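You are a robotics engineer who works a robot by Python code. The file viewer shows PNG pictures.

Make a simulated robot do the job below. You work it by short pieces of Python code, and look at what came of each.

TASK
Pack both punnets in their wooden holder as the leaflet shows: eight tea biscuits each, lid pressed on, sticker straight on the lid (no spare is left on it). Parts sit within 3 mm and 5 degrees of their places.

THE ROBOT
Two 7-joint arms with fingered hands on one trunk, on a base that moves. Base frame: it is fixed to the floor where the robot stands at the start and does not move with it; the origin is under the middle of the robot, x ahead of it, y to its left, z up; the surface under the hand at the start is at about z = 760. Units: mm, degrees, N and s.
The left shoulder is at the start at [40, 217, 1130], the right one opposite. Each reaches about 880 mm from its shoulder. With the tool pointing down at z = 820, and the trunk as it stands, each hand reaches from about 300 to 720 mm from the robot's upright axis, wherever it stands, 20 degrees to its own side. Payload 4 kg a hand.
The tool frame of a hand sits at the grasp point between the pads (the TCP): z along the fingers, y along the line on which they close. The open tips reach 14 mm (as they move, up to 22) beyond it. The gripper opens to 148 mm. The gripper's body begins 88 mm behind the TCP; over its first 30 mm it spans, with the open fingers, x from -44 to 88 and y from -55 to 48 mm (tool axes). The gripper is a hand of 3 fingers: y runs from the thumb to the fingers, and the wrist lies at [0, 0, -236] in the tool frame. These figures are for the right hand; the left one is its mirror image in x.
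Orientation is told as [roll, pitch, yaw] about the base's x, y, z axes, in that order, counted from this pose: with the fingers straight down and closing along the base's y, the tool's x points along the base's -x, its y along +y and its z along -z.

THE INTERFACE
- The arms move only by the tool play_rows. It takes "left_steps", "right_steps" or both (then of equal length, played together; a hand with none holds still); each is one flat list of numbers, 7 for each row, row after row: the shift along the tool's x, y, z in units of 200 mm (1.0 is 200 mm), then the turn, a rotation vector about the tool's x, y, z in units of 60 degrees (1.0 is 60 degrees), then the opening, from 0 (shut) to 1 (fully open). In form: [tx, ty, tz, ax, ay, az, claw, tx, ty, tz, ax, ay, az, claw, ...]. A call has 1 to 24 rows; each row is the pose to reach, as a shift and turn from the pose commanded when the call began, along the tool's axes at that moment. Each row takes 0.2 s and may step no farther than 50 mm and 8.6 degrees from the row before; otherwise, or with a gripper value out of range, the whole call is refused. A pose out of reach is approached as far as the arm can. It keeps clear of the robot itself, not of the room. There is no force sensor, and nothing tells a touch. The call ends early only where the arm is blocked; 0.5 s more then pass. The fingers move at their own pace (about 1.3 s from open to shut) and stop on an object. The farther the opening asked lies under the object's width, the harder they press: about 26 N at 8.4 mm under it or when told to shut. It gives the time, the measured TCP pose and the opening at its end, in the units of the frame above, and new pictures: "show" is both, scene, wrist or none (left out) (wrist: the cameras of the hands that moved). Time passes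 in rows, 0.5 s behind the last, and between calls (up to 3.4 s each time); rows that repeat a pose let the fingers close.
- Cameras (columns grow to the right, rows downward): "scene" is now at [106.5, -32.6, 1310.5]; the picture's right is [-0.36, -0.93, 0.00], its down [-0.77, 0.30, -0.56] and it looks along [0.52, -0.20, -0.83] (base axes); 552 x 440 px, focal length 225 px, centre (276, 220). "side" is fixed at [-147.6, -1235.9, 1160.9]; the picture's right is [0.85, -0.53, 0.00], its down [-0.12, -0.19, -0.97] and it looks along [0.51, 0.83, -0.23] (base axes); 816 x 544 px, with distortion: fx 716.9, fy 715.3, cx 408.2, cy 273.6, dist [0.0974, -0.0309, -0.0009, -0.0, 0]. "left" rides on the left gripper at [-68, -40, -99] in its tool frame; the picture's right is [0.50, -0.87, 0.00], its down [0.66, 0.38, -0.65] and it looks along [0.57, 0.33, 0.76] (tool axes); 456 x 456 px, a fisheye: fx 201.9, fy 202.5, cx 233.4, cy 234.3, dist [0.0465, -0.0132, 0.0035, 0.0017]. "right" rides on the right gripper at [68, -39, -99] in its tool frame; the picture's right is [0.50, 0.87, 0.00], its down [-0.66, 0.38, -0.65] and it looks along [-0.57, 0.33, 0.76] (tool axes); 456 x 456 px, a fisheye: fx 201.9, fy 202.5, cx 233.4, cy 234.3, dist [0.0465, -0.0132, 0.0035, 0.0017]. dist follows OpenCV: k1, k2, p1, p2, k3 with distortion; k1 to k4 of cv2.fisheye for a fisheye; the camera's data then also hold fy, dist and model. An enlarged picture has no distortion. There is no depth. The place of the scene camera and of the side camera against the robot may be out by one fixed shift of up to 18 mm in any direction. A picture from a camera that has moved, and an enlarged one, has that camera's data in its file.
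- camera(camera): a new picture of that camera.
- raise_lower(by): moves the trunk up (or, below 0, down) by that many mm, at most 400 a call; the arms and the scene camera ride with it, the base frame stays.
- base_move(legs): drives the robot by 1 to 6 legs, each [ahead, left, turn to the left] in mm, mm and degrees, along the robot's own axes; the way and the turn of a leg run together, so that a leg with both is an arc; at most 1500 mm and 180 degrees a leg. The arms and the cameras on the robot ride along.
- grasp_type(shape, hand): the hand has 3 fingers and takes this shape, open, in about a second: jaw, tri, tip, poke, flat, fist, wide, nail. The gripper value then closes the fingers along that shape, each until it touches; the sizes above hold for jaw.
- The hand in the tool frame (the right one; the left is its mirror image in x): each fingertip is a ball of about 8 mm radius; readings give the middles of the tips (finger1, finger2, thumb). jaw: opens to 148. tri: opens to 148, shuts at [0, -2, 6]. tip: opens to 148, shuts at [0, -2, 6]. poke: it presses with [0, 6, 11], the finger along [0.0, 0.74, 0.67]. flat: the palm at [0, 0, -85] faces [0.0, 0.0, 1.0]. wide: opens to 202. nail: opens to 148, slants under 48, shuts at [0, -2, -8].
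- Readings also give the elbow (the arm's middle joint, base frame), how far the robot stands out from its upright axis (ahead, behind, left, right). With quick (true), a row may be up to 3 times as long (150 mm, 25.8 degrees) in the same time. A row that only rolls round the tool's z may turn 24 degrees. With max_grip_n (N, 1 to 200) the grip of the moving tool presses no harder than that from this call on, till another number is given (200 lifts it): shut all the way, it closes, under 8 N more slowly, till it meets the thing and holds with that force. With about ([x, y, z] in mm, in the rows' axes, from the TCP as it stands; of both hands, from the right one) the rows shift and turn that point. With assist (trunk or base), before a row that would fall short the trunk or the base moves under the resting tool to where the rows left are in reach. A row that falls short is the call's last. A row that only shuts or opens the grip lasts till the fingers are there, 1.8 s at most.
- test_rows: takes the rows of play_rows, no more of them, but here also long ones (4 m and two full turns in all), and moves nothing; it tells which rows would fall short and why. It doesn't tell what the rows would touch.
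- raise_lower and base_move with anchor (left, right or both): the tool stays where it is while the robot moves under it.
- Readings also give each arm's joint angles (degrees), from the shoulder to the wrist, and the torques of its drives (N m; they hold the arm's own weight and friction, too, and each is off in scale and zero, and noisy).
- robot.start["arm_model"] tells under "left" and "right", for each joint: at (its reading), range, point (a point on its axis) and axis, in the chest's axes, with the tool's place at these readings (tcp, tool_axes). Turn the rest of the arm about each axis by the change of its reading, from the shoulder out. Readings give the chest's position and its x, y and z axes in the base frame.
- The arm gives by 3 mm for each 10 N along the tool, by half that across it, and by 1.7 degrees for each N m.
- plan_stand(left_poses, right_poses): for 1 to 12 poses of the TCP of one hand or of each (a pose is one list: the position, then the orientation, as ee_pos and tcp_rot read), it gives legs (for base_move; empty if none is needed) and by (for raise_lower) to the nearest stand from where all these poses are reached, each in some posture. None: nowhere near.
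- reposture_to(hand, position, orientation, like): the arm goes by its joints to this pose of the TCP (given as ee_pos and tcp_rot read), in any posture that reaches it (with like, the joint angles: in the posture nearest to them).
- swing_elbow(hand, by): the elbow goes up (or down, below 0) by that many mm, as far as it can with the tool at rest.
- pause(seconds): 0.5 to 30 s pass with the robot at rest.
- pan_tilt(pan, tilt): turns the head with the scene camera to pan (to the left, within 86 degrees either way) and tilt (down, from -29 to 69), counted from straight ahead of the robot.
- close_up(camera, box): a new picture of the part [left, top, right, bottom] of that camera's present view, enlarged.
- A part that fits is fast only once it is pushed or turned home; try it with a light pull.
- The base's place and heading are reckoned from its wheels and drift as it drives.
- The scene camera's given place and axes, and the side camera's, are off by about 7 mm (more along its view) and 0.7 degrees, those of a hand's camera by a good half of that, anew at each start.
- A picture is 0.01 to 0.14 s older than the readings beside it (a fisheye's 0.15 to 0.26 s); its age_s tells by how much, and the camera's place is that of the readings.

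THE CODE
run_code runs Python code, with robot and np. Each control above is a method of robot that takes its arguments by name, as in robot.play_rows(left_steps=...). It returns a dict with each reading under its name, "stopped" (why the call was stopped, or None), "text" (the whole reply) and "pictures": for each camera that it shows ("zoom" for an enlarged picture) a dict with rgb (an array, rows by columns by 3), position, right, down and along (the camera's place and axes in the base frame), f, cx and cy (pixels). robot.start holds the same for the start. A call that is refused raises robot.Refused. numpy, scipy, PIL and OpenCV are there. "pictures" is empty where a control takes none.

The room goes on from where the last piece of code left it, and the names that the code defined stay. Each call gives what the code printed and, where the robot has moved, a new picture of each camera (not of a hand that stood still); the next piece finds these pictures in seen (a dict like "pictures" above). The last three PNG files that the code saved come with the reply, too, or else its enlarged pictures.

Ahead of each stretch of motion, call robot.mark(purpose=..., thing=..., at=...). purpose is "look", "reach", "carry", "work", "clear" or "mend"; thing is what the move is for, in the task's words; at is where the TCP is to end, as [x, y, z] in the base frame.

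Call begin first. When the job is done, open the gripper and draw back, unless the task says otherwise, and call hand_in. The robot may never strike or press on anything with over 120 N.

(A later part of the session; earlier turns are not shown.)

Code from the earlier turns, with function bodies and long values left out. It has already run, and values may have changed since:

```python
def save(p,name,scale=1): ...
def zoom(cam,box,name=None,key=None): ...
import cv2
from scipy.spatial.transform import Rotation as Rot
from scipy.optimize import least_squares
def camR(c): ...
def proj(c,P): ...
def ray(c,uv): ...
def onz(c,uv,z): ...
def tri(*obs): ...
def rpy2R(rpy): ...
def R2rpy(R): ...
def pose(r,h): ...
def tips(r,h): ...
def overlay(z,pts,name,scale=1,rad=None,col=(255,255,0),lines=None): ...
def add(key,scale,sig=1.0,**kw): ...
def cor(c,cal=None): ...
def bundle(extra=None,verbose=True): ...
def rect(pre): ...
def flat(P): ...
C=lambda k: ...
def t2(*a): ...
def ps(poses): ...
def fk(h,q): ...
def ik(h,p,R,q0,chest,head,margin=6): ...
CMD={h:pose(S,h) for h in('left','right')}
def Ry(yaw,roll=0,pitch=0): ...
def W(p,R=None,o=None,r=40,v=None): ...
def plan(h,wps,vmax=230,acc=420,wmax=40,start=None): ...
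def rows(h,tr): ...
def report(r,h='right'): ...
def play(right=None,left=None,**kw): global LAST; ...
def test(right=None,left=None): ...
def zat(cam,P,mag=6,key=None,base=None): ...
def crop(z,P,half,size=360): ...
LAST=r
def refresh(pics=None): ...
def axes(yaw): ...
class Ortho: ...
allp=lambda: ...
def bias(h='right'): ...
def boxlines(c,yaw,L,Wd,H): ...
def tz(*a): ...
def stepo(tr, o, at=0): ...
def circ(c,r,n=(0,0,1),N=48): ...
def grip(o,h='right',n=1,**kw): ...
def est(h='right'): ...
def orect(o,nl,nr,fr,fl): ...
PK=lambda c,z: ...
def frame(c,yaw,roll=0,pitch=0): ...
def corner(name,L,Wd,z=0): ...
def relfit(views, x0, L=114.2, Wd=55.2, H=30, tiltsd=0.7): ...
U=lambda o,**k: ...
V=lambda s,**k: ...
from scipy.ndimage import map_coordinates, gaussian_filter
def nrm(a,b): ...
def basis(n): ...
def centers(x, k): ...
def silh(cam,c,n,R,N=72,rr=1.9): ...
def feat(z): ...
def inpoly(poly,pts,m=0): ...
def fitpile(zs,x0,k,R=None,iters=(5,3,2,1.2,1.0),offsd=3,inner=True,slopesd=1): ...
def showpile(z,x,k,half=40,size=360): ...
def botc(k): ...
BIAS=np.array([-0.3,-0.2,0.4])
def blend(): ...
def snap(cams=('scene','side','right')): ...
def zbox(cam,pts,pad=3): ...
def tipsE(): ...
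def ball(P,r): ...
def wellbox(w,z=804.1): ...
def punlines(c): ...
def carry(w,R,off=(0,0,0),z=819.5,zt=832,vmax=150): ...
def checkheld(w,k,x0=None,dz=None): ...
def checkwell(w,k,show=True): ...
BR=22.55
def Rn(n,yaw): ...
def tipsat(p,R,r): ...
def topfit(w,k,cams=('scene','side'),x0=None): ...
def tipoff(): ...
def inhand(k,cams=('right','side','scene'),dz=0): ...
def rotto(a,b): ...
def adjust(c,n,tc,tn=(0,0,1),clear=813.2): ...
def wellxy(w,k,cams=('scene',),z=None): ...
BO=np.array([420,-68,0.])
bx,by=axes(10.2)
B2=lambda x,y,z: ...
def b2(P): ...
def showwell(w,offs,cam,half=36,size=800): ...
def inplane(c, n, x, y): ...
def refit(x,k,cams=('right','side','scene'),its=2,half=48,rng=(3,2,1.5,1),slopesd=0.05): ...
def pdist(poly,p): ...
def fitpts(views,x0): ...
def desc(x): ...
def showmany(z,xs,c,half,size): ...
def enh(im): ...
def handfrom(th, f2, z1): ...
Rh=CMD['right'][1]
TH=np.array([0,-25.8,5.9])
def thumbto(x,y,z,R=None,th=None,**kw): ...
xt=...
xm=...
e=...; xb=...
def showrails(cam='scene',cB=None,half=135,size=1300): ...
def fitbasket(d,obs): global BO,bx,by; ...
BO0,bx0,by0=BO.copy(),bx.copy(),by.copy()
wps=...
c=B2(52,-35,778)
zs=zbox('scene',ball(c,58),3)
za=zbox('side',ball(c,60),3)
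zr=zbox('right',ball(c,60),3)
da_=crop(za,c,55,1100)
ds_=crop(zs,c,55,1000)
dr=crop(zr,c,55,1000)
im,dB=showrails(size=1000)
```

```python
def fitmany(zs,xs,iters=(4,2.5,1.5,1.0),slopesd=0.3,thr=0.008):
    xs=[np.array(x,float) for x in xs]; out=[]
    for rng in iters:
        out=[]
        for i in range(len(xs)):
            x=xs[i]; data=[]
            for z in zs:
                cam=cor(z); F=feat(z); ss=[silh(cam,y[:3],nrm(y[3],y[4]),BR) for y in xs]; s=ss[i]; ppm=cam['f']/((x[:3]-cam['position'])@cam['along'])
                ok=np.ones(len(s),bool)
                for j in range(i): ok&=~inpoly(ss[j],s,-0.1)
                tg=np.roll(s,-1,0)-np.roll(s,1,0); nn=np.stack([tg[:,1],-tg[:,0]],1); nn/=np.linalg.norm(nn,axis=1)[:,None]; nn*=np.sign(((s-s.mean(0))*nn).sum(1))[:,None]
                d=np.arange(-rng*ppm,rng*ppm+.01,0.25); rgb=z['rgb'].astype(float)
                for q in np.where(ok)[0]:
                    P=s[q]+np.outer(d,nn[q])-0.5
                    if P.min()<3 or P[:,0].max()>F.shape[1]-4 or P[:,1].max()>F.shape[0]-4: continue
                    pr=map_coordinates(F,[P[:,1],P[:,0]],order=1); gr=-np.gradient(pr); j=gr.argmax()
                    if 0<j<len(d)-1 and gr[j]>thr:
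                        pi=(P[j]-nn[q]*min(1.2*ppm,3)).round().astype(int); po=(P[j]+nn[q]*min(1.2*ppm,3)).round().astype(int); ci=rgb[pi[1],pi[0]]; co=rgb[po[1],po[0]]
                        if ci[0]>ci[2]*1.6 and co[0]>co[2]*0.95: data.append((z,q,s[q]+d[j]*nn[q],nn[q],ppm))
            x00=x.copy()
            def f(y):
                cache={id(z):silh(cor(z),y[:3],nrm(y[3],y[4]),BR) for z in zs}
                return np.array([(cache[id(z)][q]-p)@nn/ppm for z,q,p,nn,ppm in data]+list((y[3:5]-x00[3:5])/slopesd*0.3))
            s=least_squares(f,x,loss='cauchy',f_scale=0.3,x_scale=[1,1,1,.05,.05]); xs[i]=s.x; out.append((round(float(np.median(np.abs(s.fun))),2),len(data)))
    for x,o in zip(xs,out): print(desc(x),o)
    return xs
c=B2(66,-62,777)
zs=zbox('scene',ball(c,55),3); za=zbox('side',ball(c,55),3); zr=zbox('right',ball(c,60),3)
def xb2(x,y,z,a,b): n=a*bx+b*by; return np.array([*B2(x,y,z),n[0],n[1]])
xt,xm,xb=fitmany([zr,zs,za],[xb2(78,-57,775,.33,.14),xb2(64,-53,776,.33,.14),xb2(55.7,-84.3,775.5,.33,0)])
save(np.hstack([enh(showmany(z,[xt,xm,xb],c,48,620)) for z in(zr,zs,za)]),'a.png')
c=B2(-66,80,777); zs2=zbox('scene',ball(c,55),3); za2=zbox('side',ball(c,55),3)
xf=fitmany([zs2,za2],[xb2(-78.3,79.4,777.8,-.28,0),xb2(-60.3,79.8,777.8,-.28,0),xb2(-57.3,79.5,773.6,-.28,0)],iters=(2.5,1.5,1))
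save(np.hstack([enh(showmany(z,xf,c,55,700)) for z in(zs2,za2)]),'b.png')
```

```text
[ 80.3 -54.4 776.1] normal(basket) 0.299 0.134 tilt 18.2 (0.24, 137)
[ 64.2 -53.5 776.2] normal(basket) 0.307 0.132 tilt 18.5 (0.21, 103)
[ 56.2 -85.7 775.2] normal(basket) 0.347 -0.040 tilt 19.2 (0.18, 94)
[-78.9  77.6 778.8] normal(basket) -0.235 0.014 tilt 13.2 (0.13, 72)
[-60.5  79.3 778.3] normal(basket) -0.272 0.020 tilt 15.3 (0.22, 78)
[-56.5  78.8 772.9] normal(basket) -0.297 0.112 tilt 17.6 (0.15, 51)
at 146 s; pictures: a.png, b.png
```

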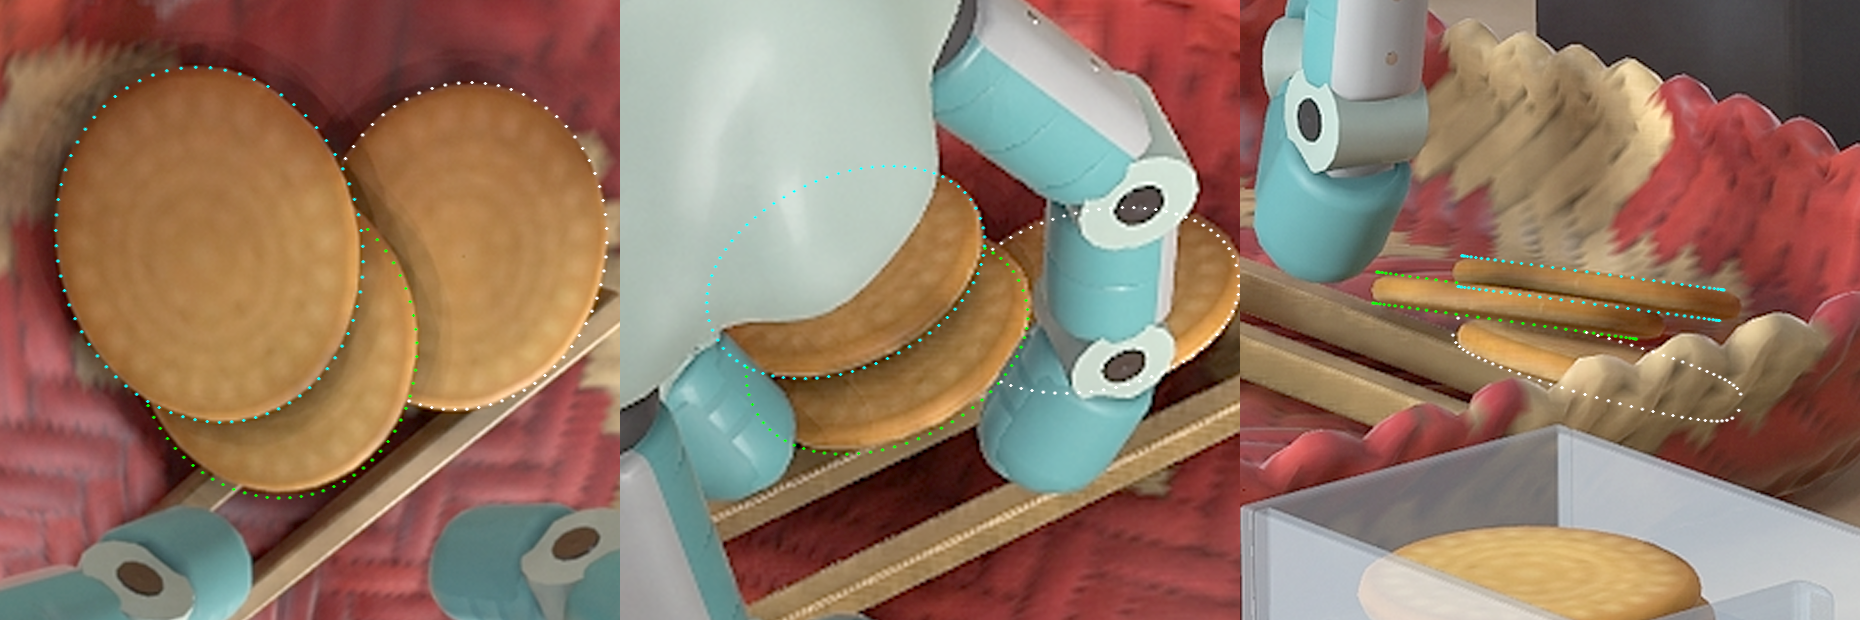

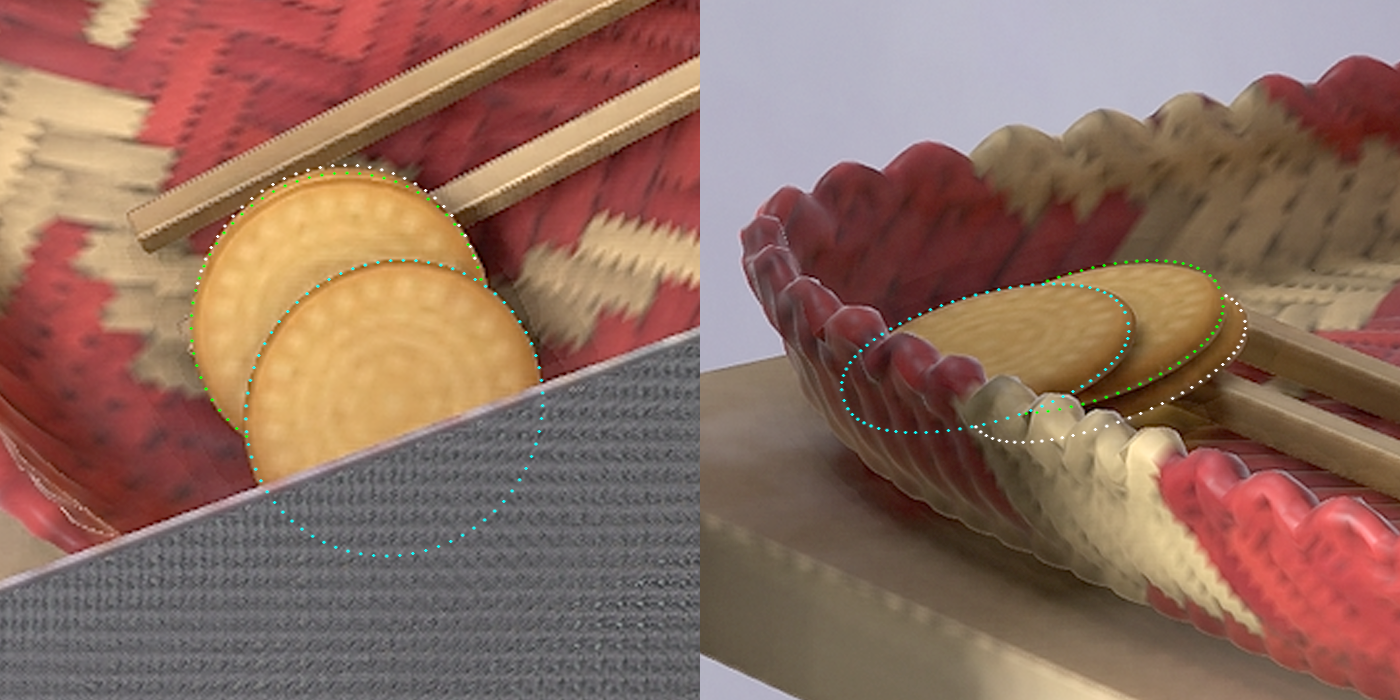

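```python
def pinchpose(c,ang,zl,zr,z1,half=29.3):
    # c: centre (basket x',y'); ang: direction (basket, deg) from the centre to the thumb; zl: finger2 height, zr: thumb height
    e=np.array([np.cos(np.radians(ang)),np.sin(np.radians(ang))]); h=np.sqrt(half**2-((zl-zr)/2)**2)
    th=B2(*(np.array(c)+h*e),zr); f2=B2(*(np.array(c)-h*e),zl)
    return handfrom(th,f2,z1)
pg,Rg,rg=pinchpose((80.3,-54.4),-89,774.2,779.8,784.5)
print(b2(pg),rg,Rot.from_matrix(Rg@np.diag([-1,1,-1])).as_euler('xyz',degrees=True)); print(b2(tipsat(pg,Rg,39.5))); print(b2(tipsat(pg,Rg,rg)))
hov=pg+[0,0,16]; p0=CMD['right'][0]
tr=stepo(plan('right',[W(p0+[0,0,20],r=12,v=80),W(hov+[0,0,14]-BIAS,Rg,r=12),W(hov-BIAS,v=50)],vmax=120,acc=300),63,at=2)
test(tr+[(pg-BIAS,Rg,63)])
for p,R,o in tr: print(b2(tipsat(p+BIAS,R,o/2+8)).round(0).tolist(),round(o))
```

```text
[ 64.45 -53.87 785.41] 33.83272577451206 [-0.52 10.12 39.45]
[[ 24.5  -54.57 785.34]
 [ 82.51 -20.35 773.31]
 [ 83.7  -88.44 779.85]]
[[ 30.11 -54.56 784.5 ]
 [ 79.79 -25.24 774.2 ]
 [ 80.81 -83.56 779.8 ]]
15 rows: every row is in reach
right fingertips at the last pose, as now bent (base frame): [[461.0, -117.0, 783.0], [496.0, -89.0, 775.0], [504.0, -133.0, 779.0]]
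[[23.0, -58.0, 799.0], [6.0, -18.0, 792.0], [50.0, -24.0, 790.0]] 35
[[21.0, -58.0, 804.0], [8.0, -16.0, 796.0], [51.0, -27.0, 795.0]] 35
[[12.0, -69.0, 813.0], [2.0, -3.0, 800.0], [65.0, -28.0, 799.0]] 63
[[9.0, -68.0, 817.0], [8.0, -1.0, 804.0], [67.0, -34.0, 805.0]] 63
[[8.0, -67.0, 820.0], [15.0, -0.0, 806.0], [70.0, -41.0, 808.0]] 63
[[7.0, -65.0, 820.0], [24.0, -1.0, 806.0], [72.0, -49.0, 809.0]] 63
[[9.0, -64.0, 819.0], [34.0, -2.0, 806.0], [76.0, -56.0, 809.0]] 63
[[11.0, -63.0, 819.0], [44.0, -5.0, 805.0], [78.0, -64.0, 809.0]] 63
[[13.0, -61.0, 818.0], [55.0, -8.0, 804.0], [81.0, -71.0, 810.0]] 63
[[17.0, -59.0, 817.0], [65.0, -12.0, 804.0], [82.0, -78.0, 810.0]] 63
[[19.0, -55.0, 816.0], [74.0, -16.0, 803.0], [82.0, -83.0, 809.0]] 63
[[21.0, -53.0, 814.0], [79.0, -18.0, 802.0], [80.0, -86.0, 809.0]] 63
[[25.0, -55.0, 807.0], [83.0, -20.0, 795.0], [84.0, -88.0, 801.0]] 63
[[25.0, -55.0, 801.0], [83.0, -20.0, 789.0], [84.0, -88.0, 796.0]] 63
at 146 s; pictures: scene, side
```

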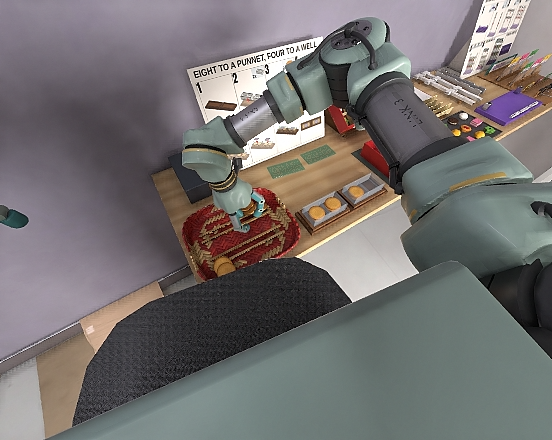

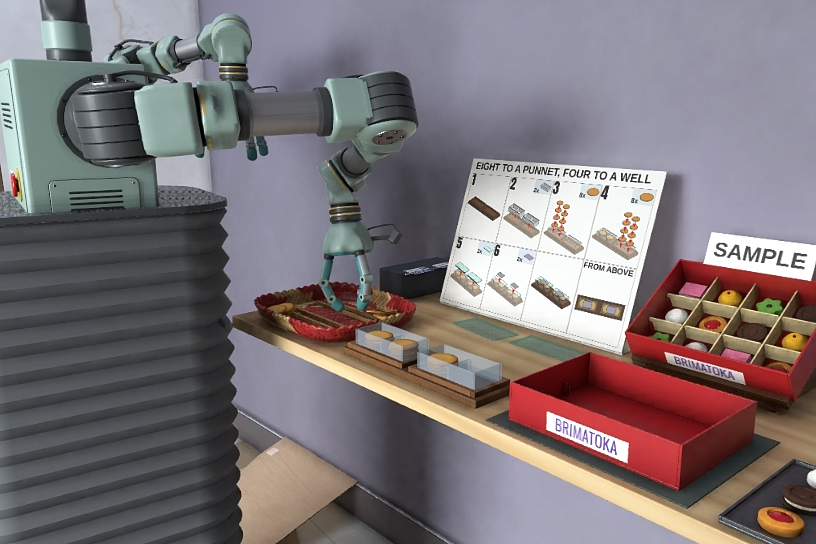

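```python
robot.mark(purpose='reach',thing='tea biscuit',at=[float(v) for v in pg])
r=play(tr,max_grip_n=5); snap()
print(b2(tipsE()),LAST['right_fingertips'])
c=B2(72,-58,779)
zs=zbox('scene',ball(c,60),3); za=zbox('side',ball(c,60),3); zr=zbox('right',ball(c,65),3)
xt,xm,xb=fitmany([zr,zs,za],[xt,xm,xb],iters=(2.5,1.5,1))
def withtips(im,z,c,half,size,tips,col=(255,255,0)):
    d=crop(z,c,half,size)
    for t in tips:
        uv=proj(cor(d),t)[0]; rr=8*d['f']/((t-cor(d)['position'])@cor(d)['along']); cv2.circle(im,(int(uv[0]),int(uv[1])),int(abs(rr)),col,1,cv2.LINE_AA)
    return im
save(np.hstack([withtips(withtips(enh(showmany(z,[xt,xm,xb],c,58,640)),z,c,58,640,tipsE()),z,c,58,640,tipsat(pg,Rg,39.5),(255,255,255)) for z in(zr,zs,za)]),'a.png')
```

```text
t 149.7 stopped None | right [ 488.3 -112.5  801.4] rpy [-0.6, 10.2, 39.2] w 63.1 | err [ 0.2  -0.64  0.39] [-0.11  0.01 -0.23]
   tips [[33.2, 20.7, 5.9], [-33.9, 19.3, 6.5], [-0.1, -39.7, 5.7]] q [88.7, 21.4, -105.8, 89.9, -117.5, 99.6, 88.1] tq [18.49, -0.53, 5.77, 0.71, -0.11, 0.02, -0.04] chest [4.5, 1.4, 1129.9]
reading-cmd, cam-cmd [ 0.2  -0.64  0.39] [-0.98  0.16  1.24]
[[ 24.83 -53.1  801.54]
 [ 82.47 -21.04 789.09]
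 [ 83.73 -88.63 796.46]] [[33.2, 20.7, 5.9], [-33.9, 19.3, 6.5], [-0.1, -39.7, 5.7]]
[ 81.3 -54.3 775.9] normal(basket) 0.320 0.120 tilt 18.9 (0.24, 146)
[ 64.9 -53.7 776.1] normal(basket) 0.299 0.140 tilt 18.2 (0.17, 81)
[ 57.2 -84.7 774.7] normal(basket) 0.324 0.047 tilt 18.1 (0.18, 108)
at 150 s; pictures: scene, right, side, a.png
```

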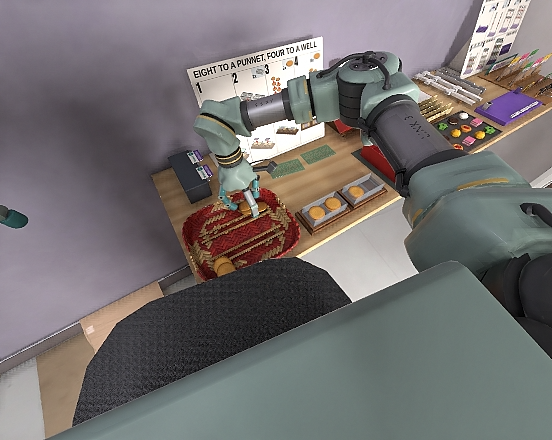

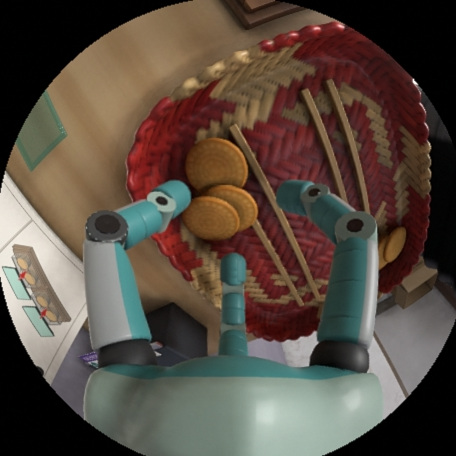

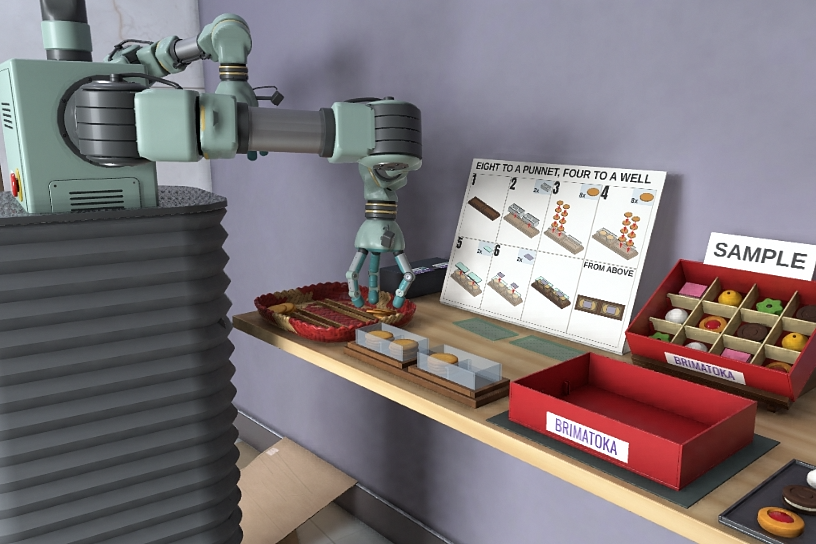

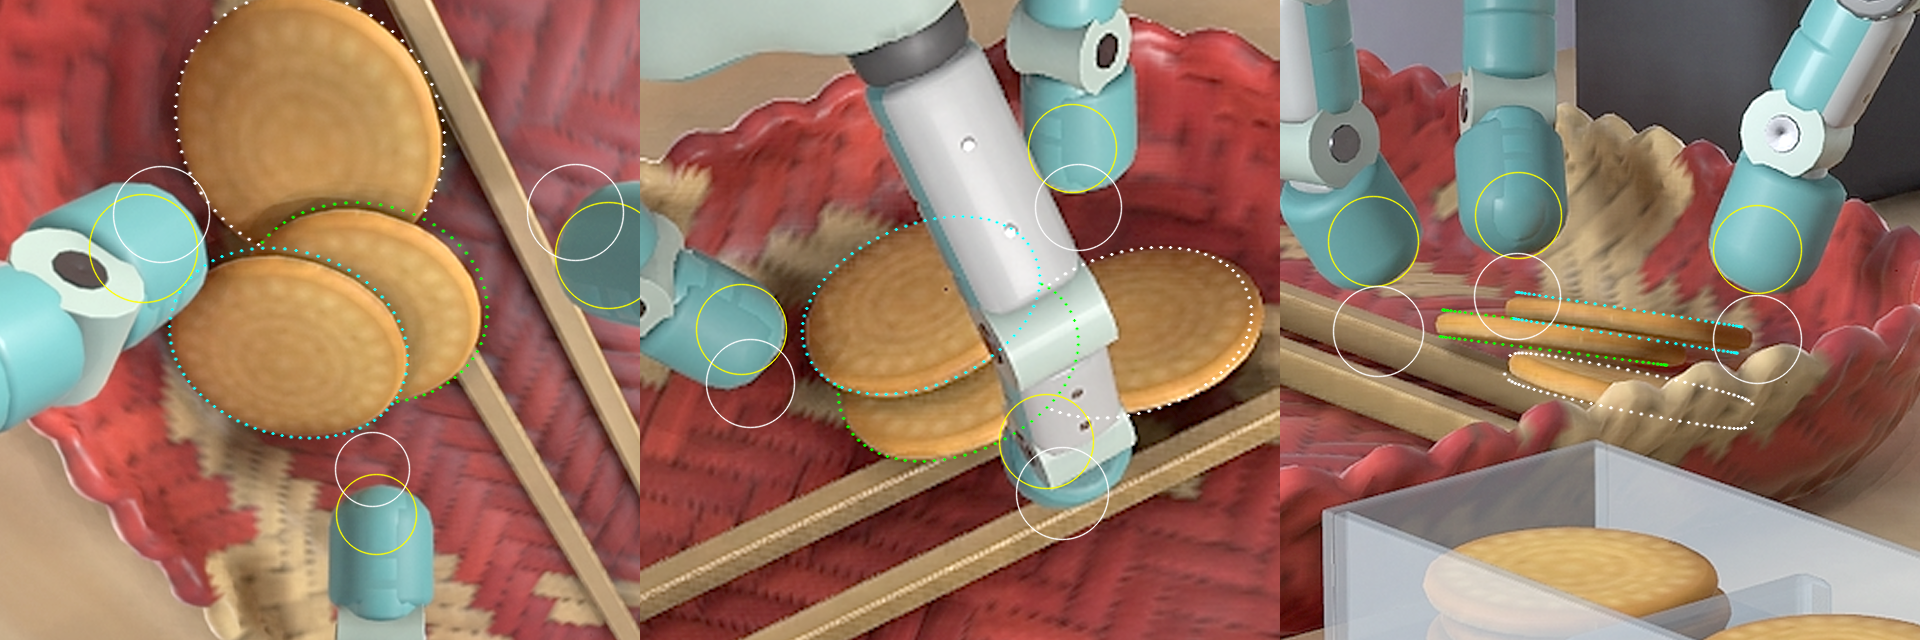

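```python
pg,Rg,rg=pinchpose((81.0,-54.3),-89,774.4,778.9,784.5)
print(b2(tipsat(pg,Rg,39.5)))
robot.mark(purpose='reach',thing='tea biscuit',at=[float(v) for v in pg])
r=play(plan('right',[W(pg-BIAS,Rg,v=35)],vmax=60,acc=150))
r=grip(47,max_grip_n=5); snap()
print(b2(tipsE()),LAST['right_fingertips'])
c=B2(74,-56,778)
zs=zbox('scene',ball(c,55),3); za=zbox('side',ball(c,55),3); zr=zbox('right',ball(c,60),3)
save(np.hstack([withtips(enh(showmany(z,[xt,xm,xb],c,48,640)),z,c,48,640,tipsE()) for z in(zr,zs,za)]),'a.png')
```

```text
[[ 25.26 -54.6  785.38]
 [ 83.2  -20.18 773.58]
 [ 84.39 -88.39 778.84]]
t 150.8 stopped None | right [ 487.6 -113.   785.2] rpy [0.5, 10.0, 39.5] w 63.1 | err [-1.26 -1.2   0.42] [-0.15 -0.02 -0.09]
   tips [[33.2, 20.7, 5.9], [-33.9, 19.3, 6.5], [-0.1, -39.7, 5.7]] q [86.7, 21.5, -105.7, 88.4, -117.5, 97.9, 87.3] tq [18.25, -0.77, 5.76, 0.26, -0.09, 0.01, -0.1] chest [4.5, 1.4, 1129.9]
t 152.3 stopped None | right [ 487.4 -112.8  785. ] rpy [0.6, 10.0, 39.6] w 49.0 | err [-1.46 -1.    0.22] [-0.07  0.04 -0.01]
   tips [[22.8, 13.4, 4.0], [-27.4, 17.9, 5.1], [0.1, -31.6, 6.1]] q [86.7, 21.5, -105.7, 88.5, -117.5, 97.9, 87.3] tq [18.85, -0.26, 5.73, 0.41, -0.06, 0.04, -0.09] chest [4.4, 1.4, 1130.0]
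reading-cmd, cam-cmd [-1.46 -1.    0.22] [-0.16  0.49  0.59]
[[ 38.13 -54.14 785.33]
 [ 78.2  -25.15 775.56]
 [ 79.92 -81.66 778.91]] [[22.8, 13.4, 4.0], [-27.4, 17.9, 5.1], [0.1, -31.6, 6.1]]
at 152 s; pictures: scene, right, side, a.png
```

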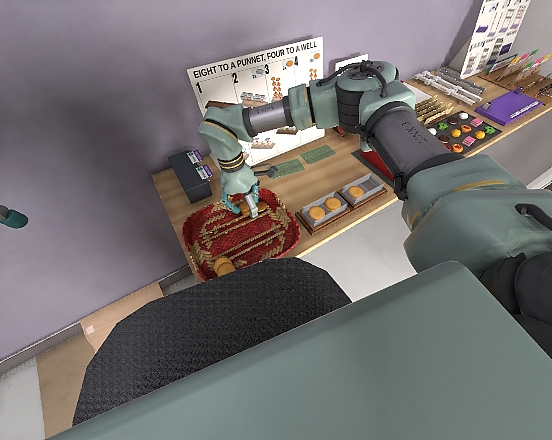

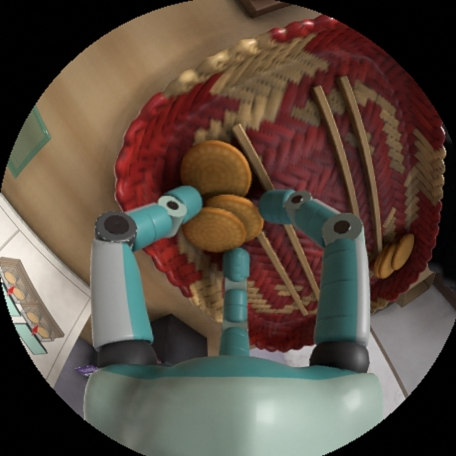

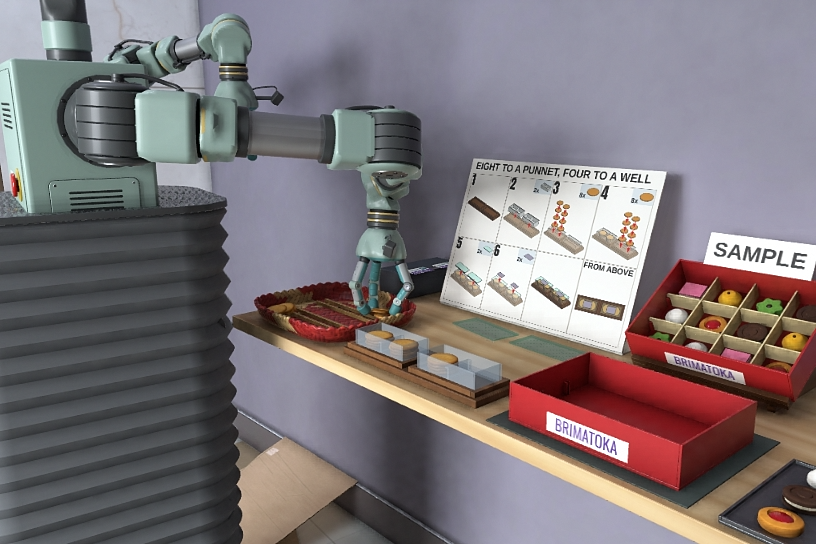

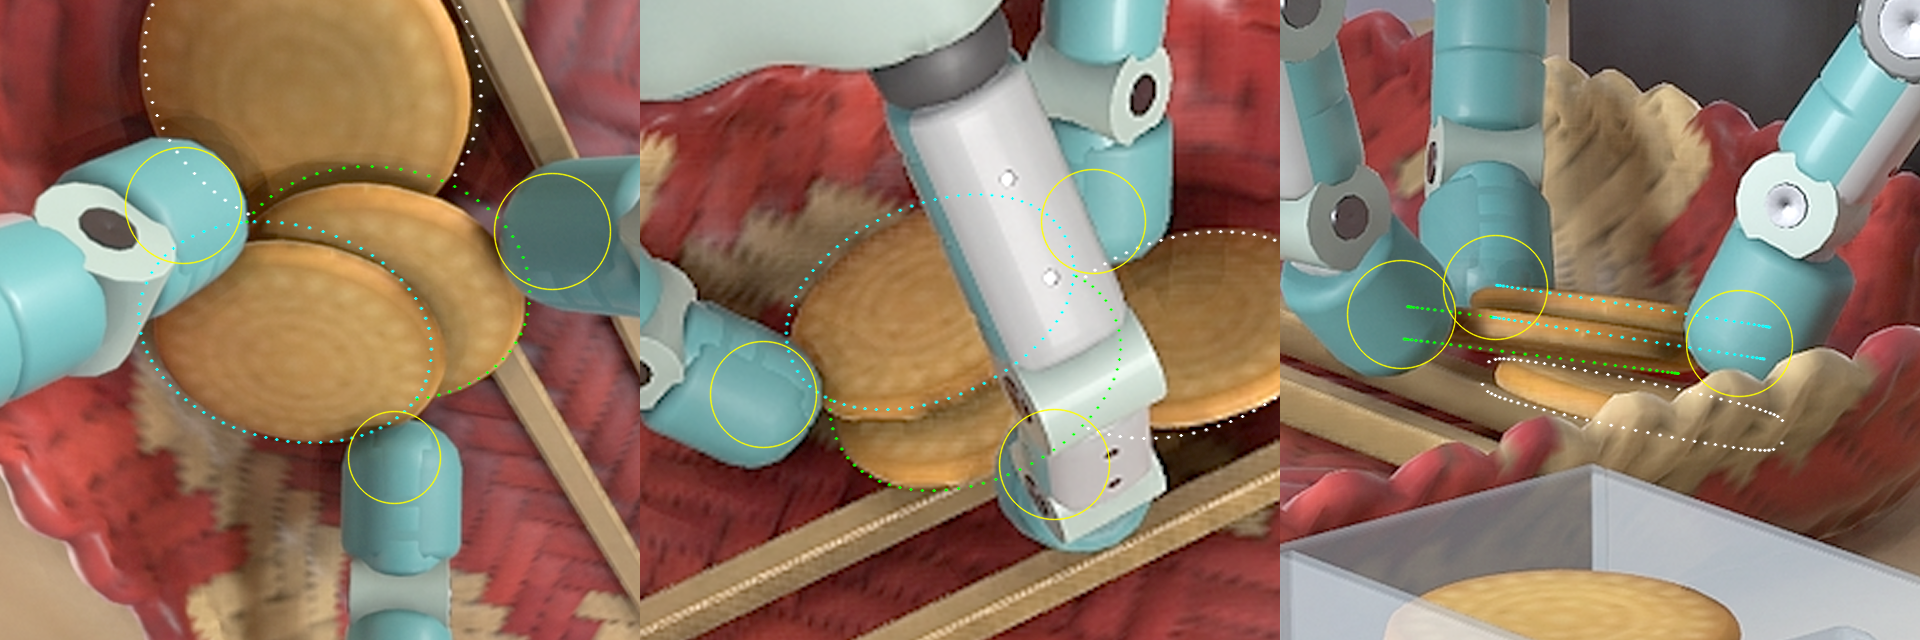

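```python
p0=CMD['right'][0]
robot.mark(purpose='carry',thing='tea biscuit',at=[float(v) for v in p0+[0,0,42]])
r=play(plan('right',[W(p0+[0,0,12],r=3,v=25),W(p0+[0,0,42],v=60)],vmax=70,acc=150)); snap()
print(b2(tipsE()),LAST['right_fingertips'])
t=tipsE(); c=(t[1]+t[2])/2
zs=zbox('scene',ball(c,55),3); za=zbox('side',ball(c,55),3); zr=zbox('right',ball(c,55),3)
xh,=fitmany([zr,zs,za],[np.array([*c,xt[3],xt[4]])],iters=(4,3,2,1.2))
save(np.hstack([withtips(enh(showmany(z,[xh],c,48,640)),z,c,48,640,tipsE()) for z in(zr,zs,za)]),'a.png')
```

```text
t 154.2 stopped None | right [ 488.5 -112.6  826.1] rpy [0.6, 10.0, 39.6] w 47.4 | err [-0.36 -0.8  -0.68] [-0.07  0.04 -0.01]
   tips [[27.3, 16.1, 6.2], [-26.9, 14.8, 6.0], [0.1, -31.0, 6.9]] q [91.1, 22.2, -104.7, 90.8, -115.4, 101.3, 86.5] tq [19.21, -0.86, 6.0, 0.27, 0.07, 0.2, -0.14] chest [4.5, 1.4, 1129.9]
reading-cmd, cam-cmd [-0.36 -0.8  -0.68] [-1.27  0.07  1.34]
[[ 32.59 -54.32 825.92]
 [ 79.2  -28.2  816.7 ]
 [ 79.47 -81.27 820.05]] [[27.3, 16.1, 6.2], [-26.9, 14.8, 6.0], [0.1, -31.0, 6.9]]
[ 75.8 -53.9 819.6] normal(basket) 0.339 0.372 tilt 26.7 (0.07, 12)
at 154 s; pictures: scene, right, side, a.png
```

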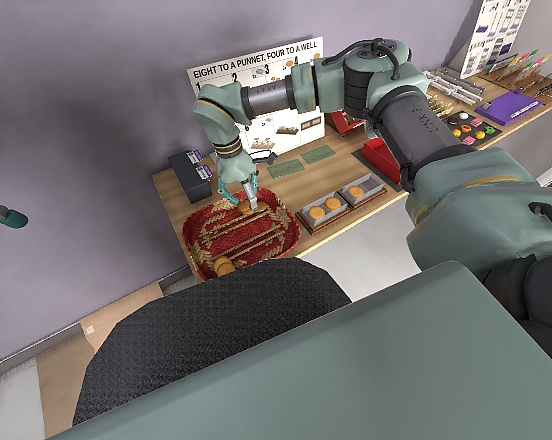

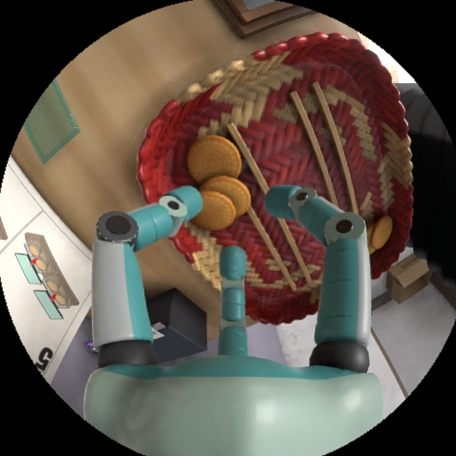

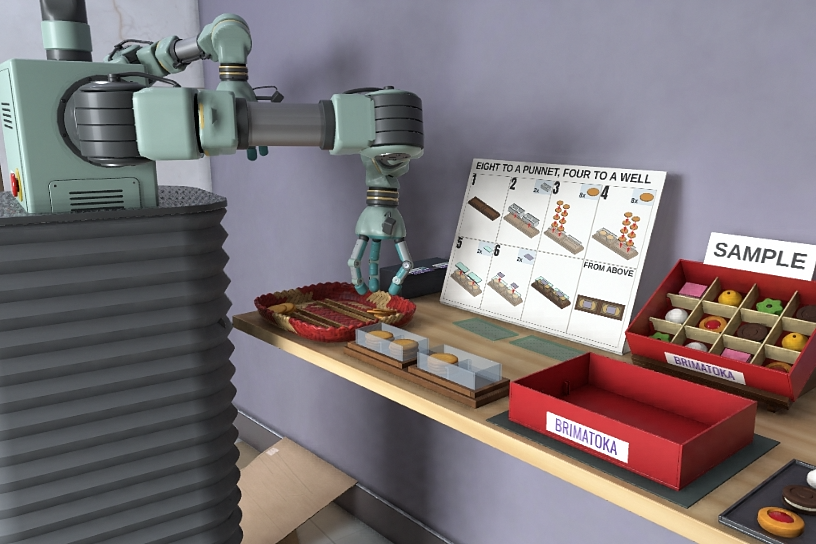

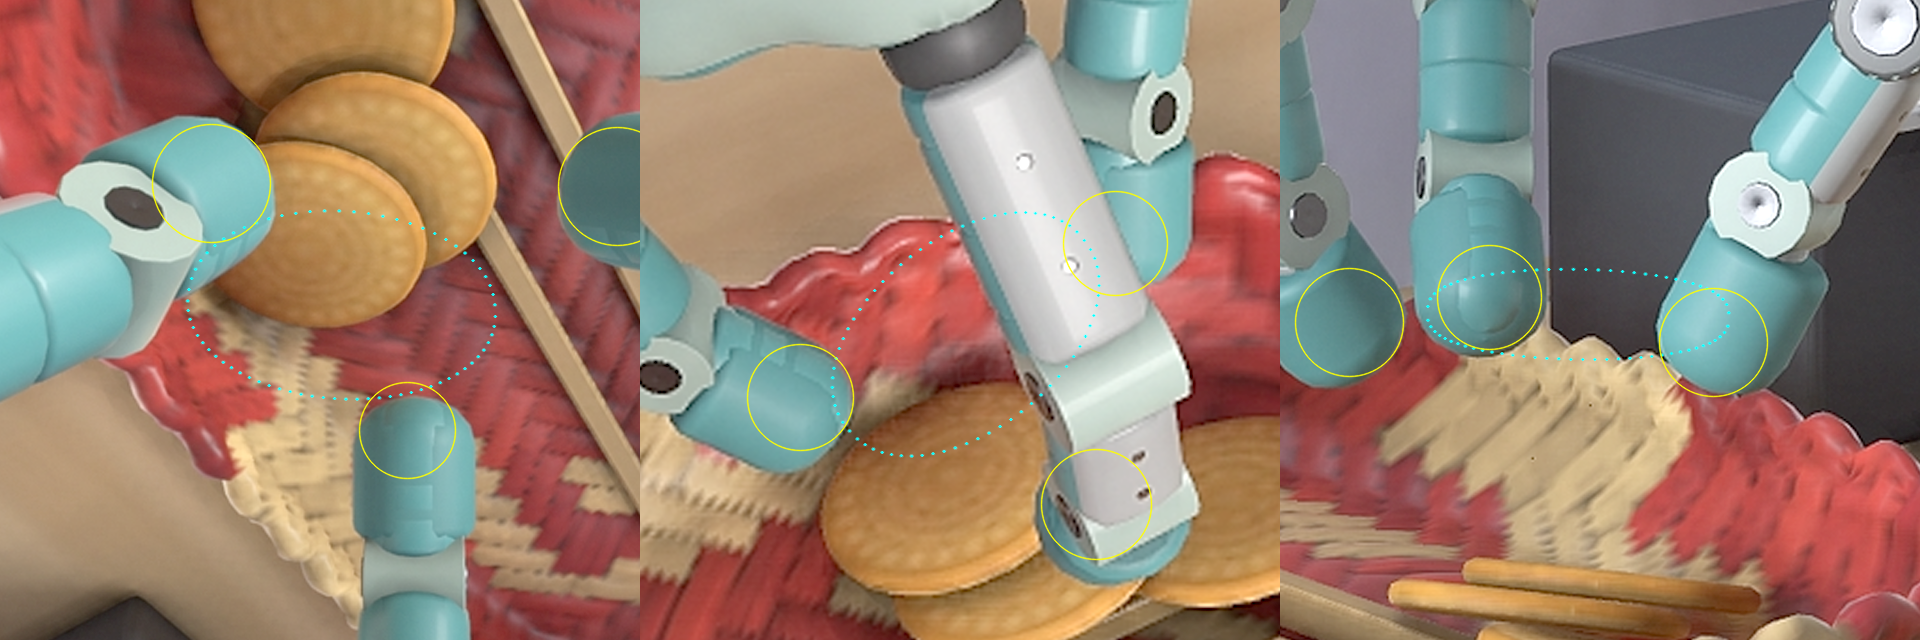

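```python
c=B2(70,-60,777)
zs=zbox('scene',ball(c,55),3); za=zbox('side',ball(c,55),3); zr=zbox('right',ball(c,60),3)
xt,xm,xb=fitmany([zr,zs,za],[xt,xm,xb],iters=(5,4,2.5,1.5,1))
save(np.hstack([enh(showmany(z,[xt,xm,xb],c,48,640)) for z in(zr,zs,za)]),'a.png')
im,dB=showrails(size=900); im2,_=showrails('right',B2(30,-30,772),110,900); save(np.hstack([im,im2]),'b.png')
```

```text
[ 81.6 -54.2 776. ] normal(basket) 0.299 0.134 tilt 18.1 (0.27, 66)
[ 64.9 -53.7 776.1] normal(basket) 0.298 0.140 tilt 18.2 (0.28, 78)
[ 58.8 -85.  774.2] normal(basket) 0.306 0.037 tilt 17.1 (0.21, 111)
at 154 s; pictures: a.png, b.png
```

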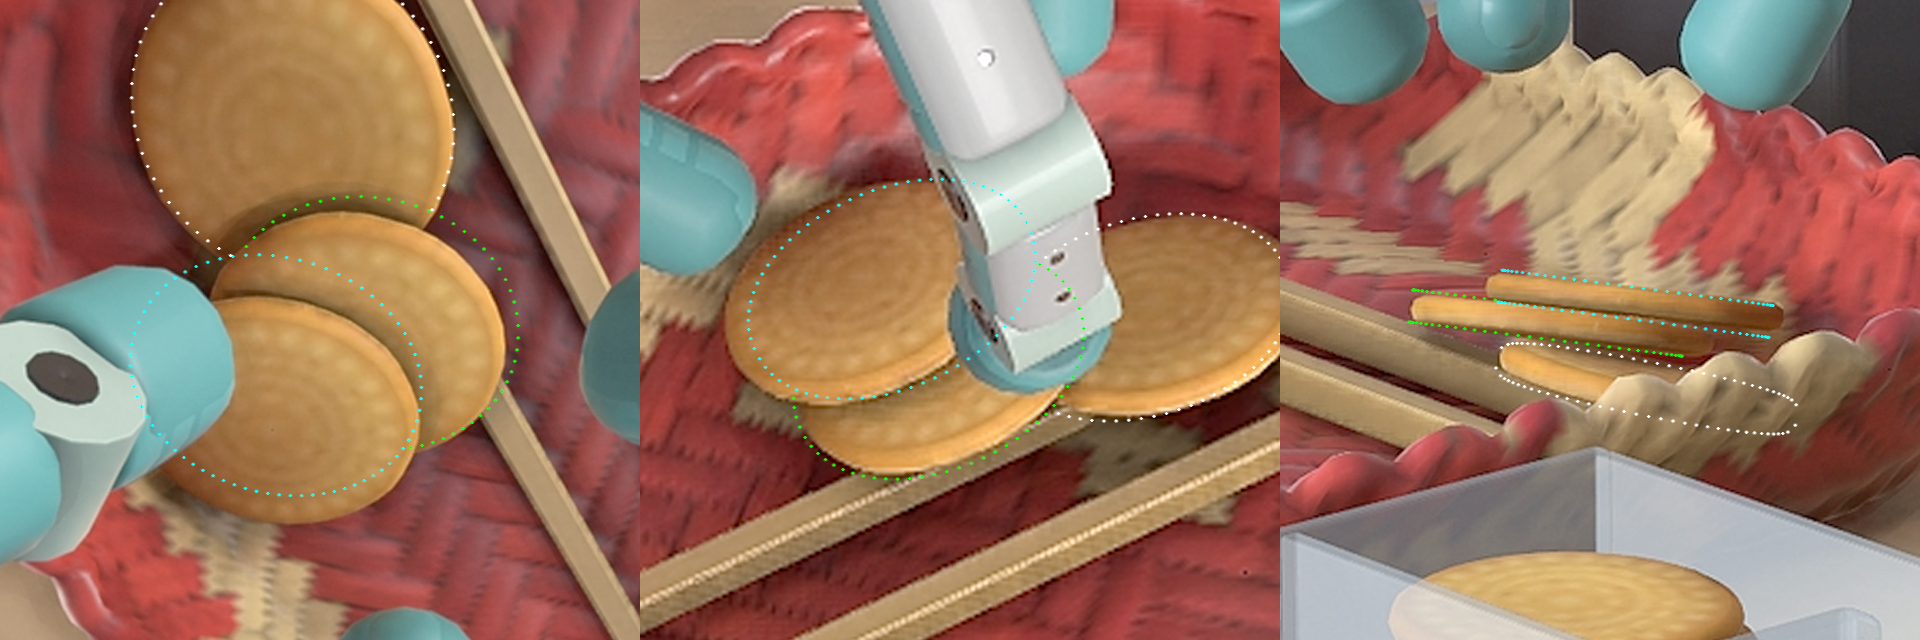

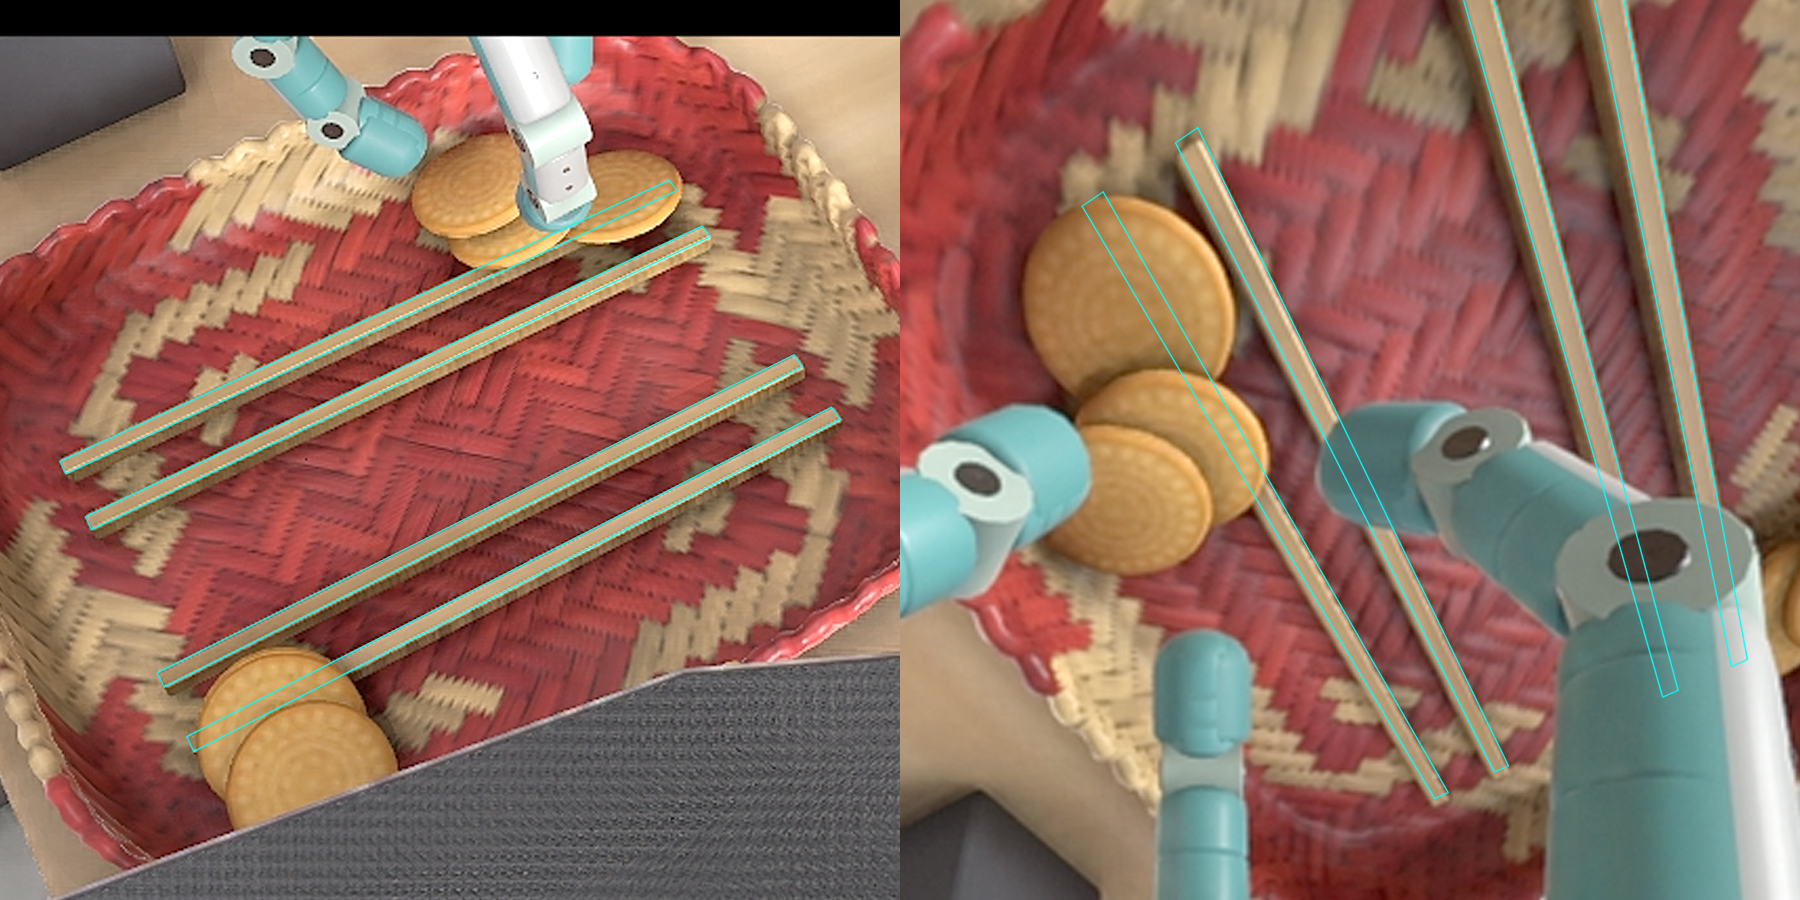

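```python
dr,ds_,da_=[crop(z,c,48,640) for z in(zr,zs,za)]
xt,e=fitpts([(dr,[(215,300),(250,297),(320,305),(380,345),(415,400),(412,460),(370,510),(300,523),(220,510),(170,480)]),(ds_,[(85,325),(105,265),(160,215),(230,187),(285,180),(100,370),(150,400),(220,402),(280,382),(310,362)]),(da_,[(207,285),(220,274),(300,280),(400,291),(490,303),(502,315),(495,330),(400,320)])],xb2(82,-50,775,.29,.13)); print(desc(xt),e)
xm,e=fitpts([(dr,[(215,290),(250,245),(330,212),(400,222),(470,270),(503,335),(490,400),(450,438),(420,450)]),(ds_,[(160,408),(185,448),(250,470),(320,460),(380,430),(420,400)]),(da_,[(132,310),(142,297),(142,322),(200,303),(230,333)])],xb2(67,-53,775,.29,.13)); print(desc(xm),e)
xt,xm,xb=fitmany([zr,zs,za],[xt,xm,xb],iters=(1.5,1))
save(np.hstack([enh(showmany(z,[xt,xm,xb],c,48,640)) for z in(zr,zs,za)]),'a.png')
```

```text
[ 84.9 -49.3 774.2] normal(basket) 0.296 0.177 tilt 19.0 0.9104114255217058
[ 67.8 -53.5 776.7] normal(basket) 0.212 0.190 tilt 15.9 0.8103125671793757
[ 85.  -48.9 774.4] normal(basket) 0.275 0.153 tilt 17.5 (0.27, 123)
[ 67.9 -53.1 776.4] normal(basket) 0.230 0.186 tilt 16.5 (0.29, 101)
[ 58.7 -85.  774.2] normal(basket) 0.306 0.038 tilt 17.1 (0.22, 115)
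at 154 s; pictures: a.png
```

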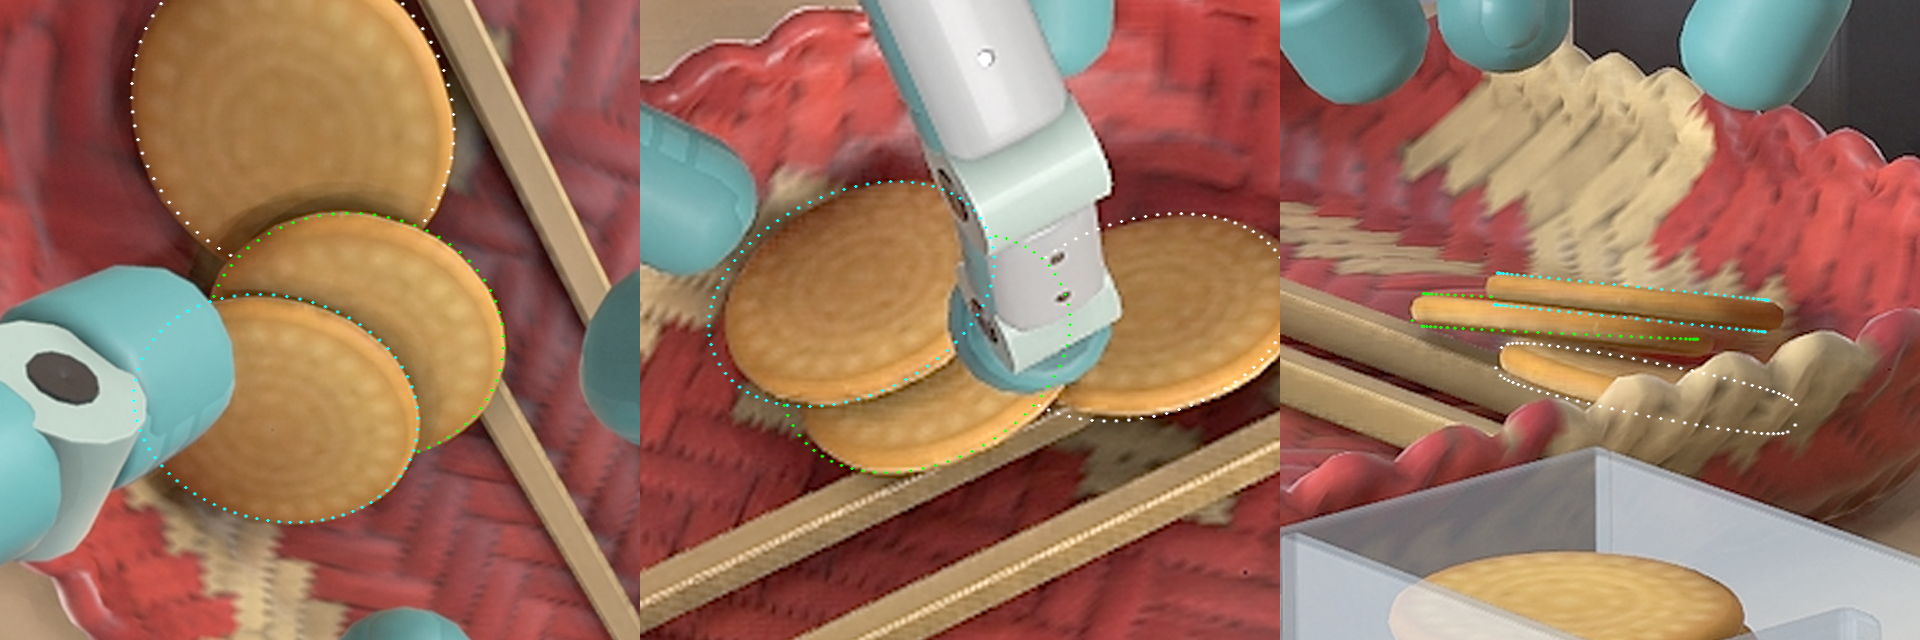

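```python
pg,Rg,rg=pinchpose((86.5,-51.3),-90,774.8,776.0,781.8,half=28.3)
print(b2(pg),rg); print(b2(tipsat(pg,Rg,38))); print(b2(tipsat(pg,Rg,rg)))
robot.mark(purpose='mend',thing='tea biscuit',at=[float(v) for v in pg])
tr=stepo(plan('right',[W(pg+[0,0,22]-BIAS,Rg,r=8,v=50),W(pg-BIAS,v=30)],vmax=70,acc=150),60,at=0)
r=play(tr); r=grip(43,max_grip_n=5); snap()
print(b2(tipsE()),LAST['right_fingertips'])
c=B2(74,-54,778)
zs=zbox('scene',ball(c,55),3); za=zbox('side',ball(c,55),3); zr=zbox('right',ball(c,60),3)
save(np.hstack([withtips(enh(showmany(z,[xt,xm,xb],c,48,640)),z,c,48,640,tipsE()) for z in(zr,zs,za)]),'a.png')
im,dB=showrails(size=900); save(im,'b.png')
```

```text
[ 71.08 -51.13 783.48] 32.67802523613282
[[ 32.63 -51.15 782.49]
 [ 89.14 -18.41 774.35]
 [ 89.14 -84.21 775.75]]
[[ 37.9  -51.16 781.8 ]
 [ 86.5  -23.01 774.8 ]
 [ 86.5  -79.59 776.  ]]
t 156.3 stopped None | right [ 493.7 -107.8  784.2] rpy [2.7, 7.5, 39.0] w 60.9 | err [-0.53  0.33  1.12] [-0.26  0.3   0.01]
   tips [[32.3, 19.3, 6.1], [-32.1, 18.9, 5.7], [0.0, -38.1, 5.9]] q [85.5, 22.9, -103.7, 88.4, -117.0, 95.5, 87.5] tq [18.39, -0.59, 5.9, 0.49, -0.07, -0.02, -0.06] chest [4.5, 1.4, 1129.9]
t 157.4 stopped None | right [ 493.4 -107.7  784.5] rpy [2.8, 7.5, 39.0] w 47.8 | err [-0.83  0.43  1.42] [-0.18  0.36 -0.  ]
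   tips [[23.9, 13.7, 5.0], [-26.2, 16.8, 6.1], [0.9, -32.5, 6.2]] q [85.5, 23.0, -103.6, 88.5, -117.0, 95.5, 87.5] tq [18.8, 0.29, 5.74, 0.64, -0.08, -0.01, -0.08] chest [4.3, 1.4, 1130.0]
reading-cmd, cam-cmd [-0.83  0.43  1.42] [-0.89 -0.22  0.48]
[[ 42.78 -51.   782.63]
 [ 84.07 -23.41 775.23]
 [ 85.25 -79.65 776.26]] [[23.9, 13.7, 5.0], [-26.2, 16.8, 6.1], [0.9, -32.5, 6.2]]
at 158 s; pictures: scene, right, side, a.png, b.png
```

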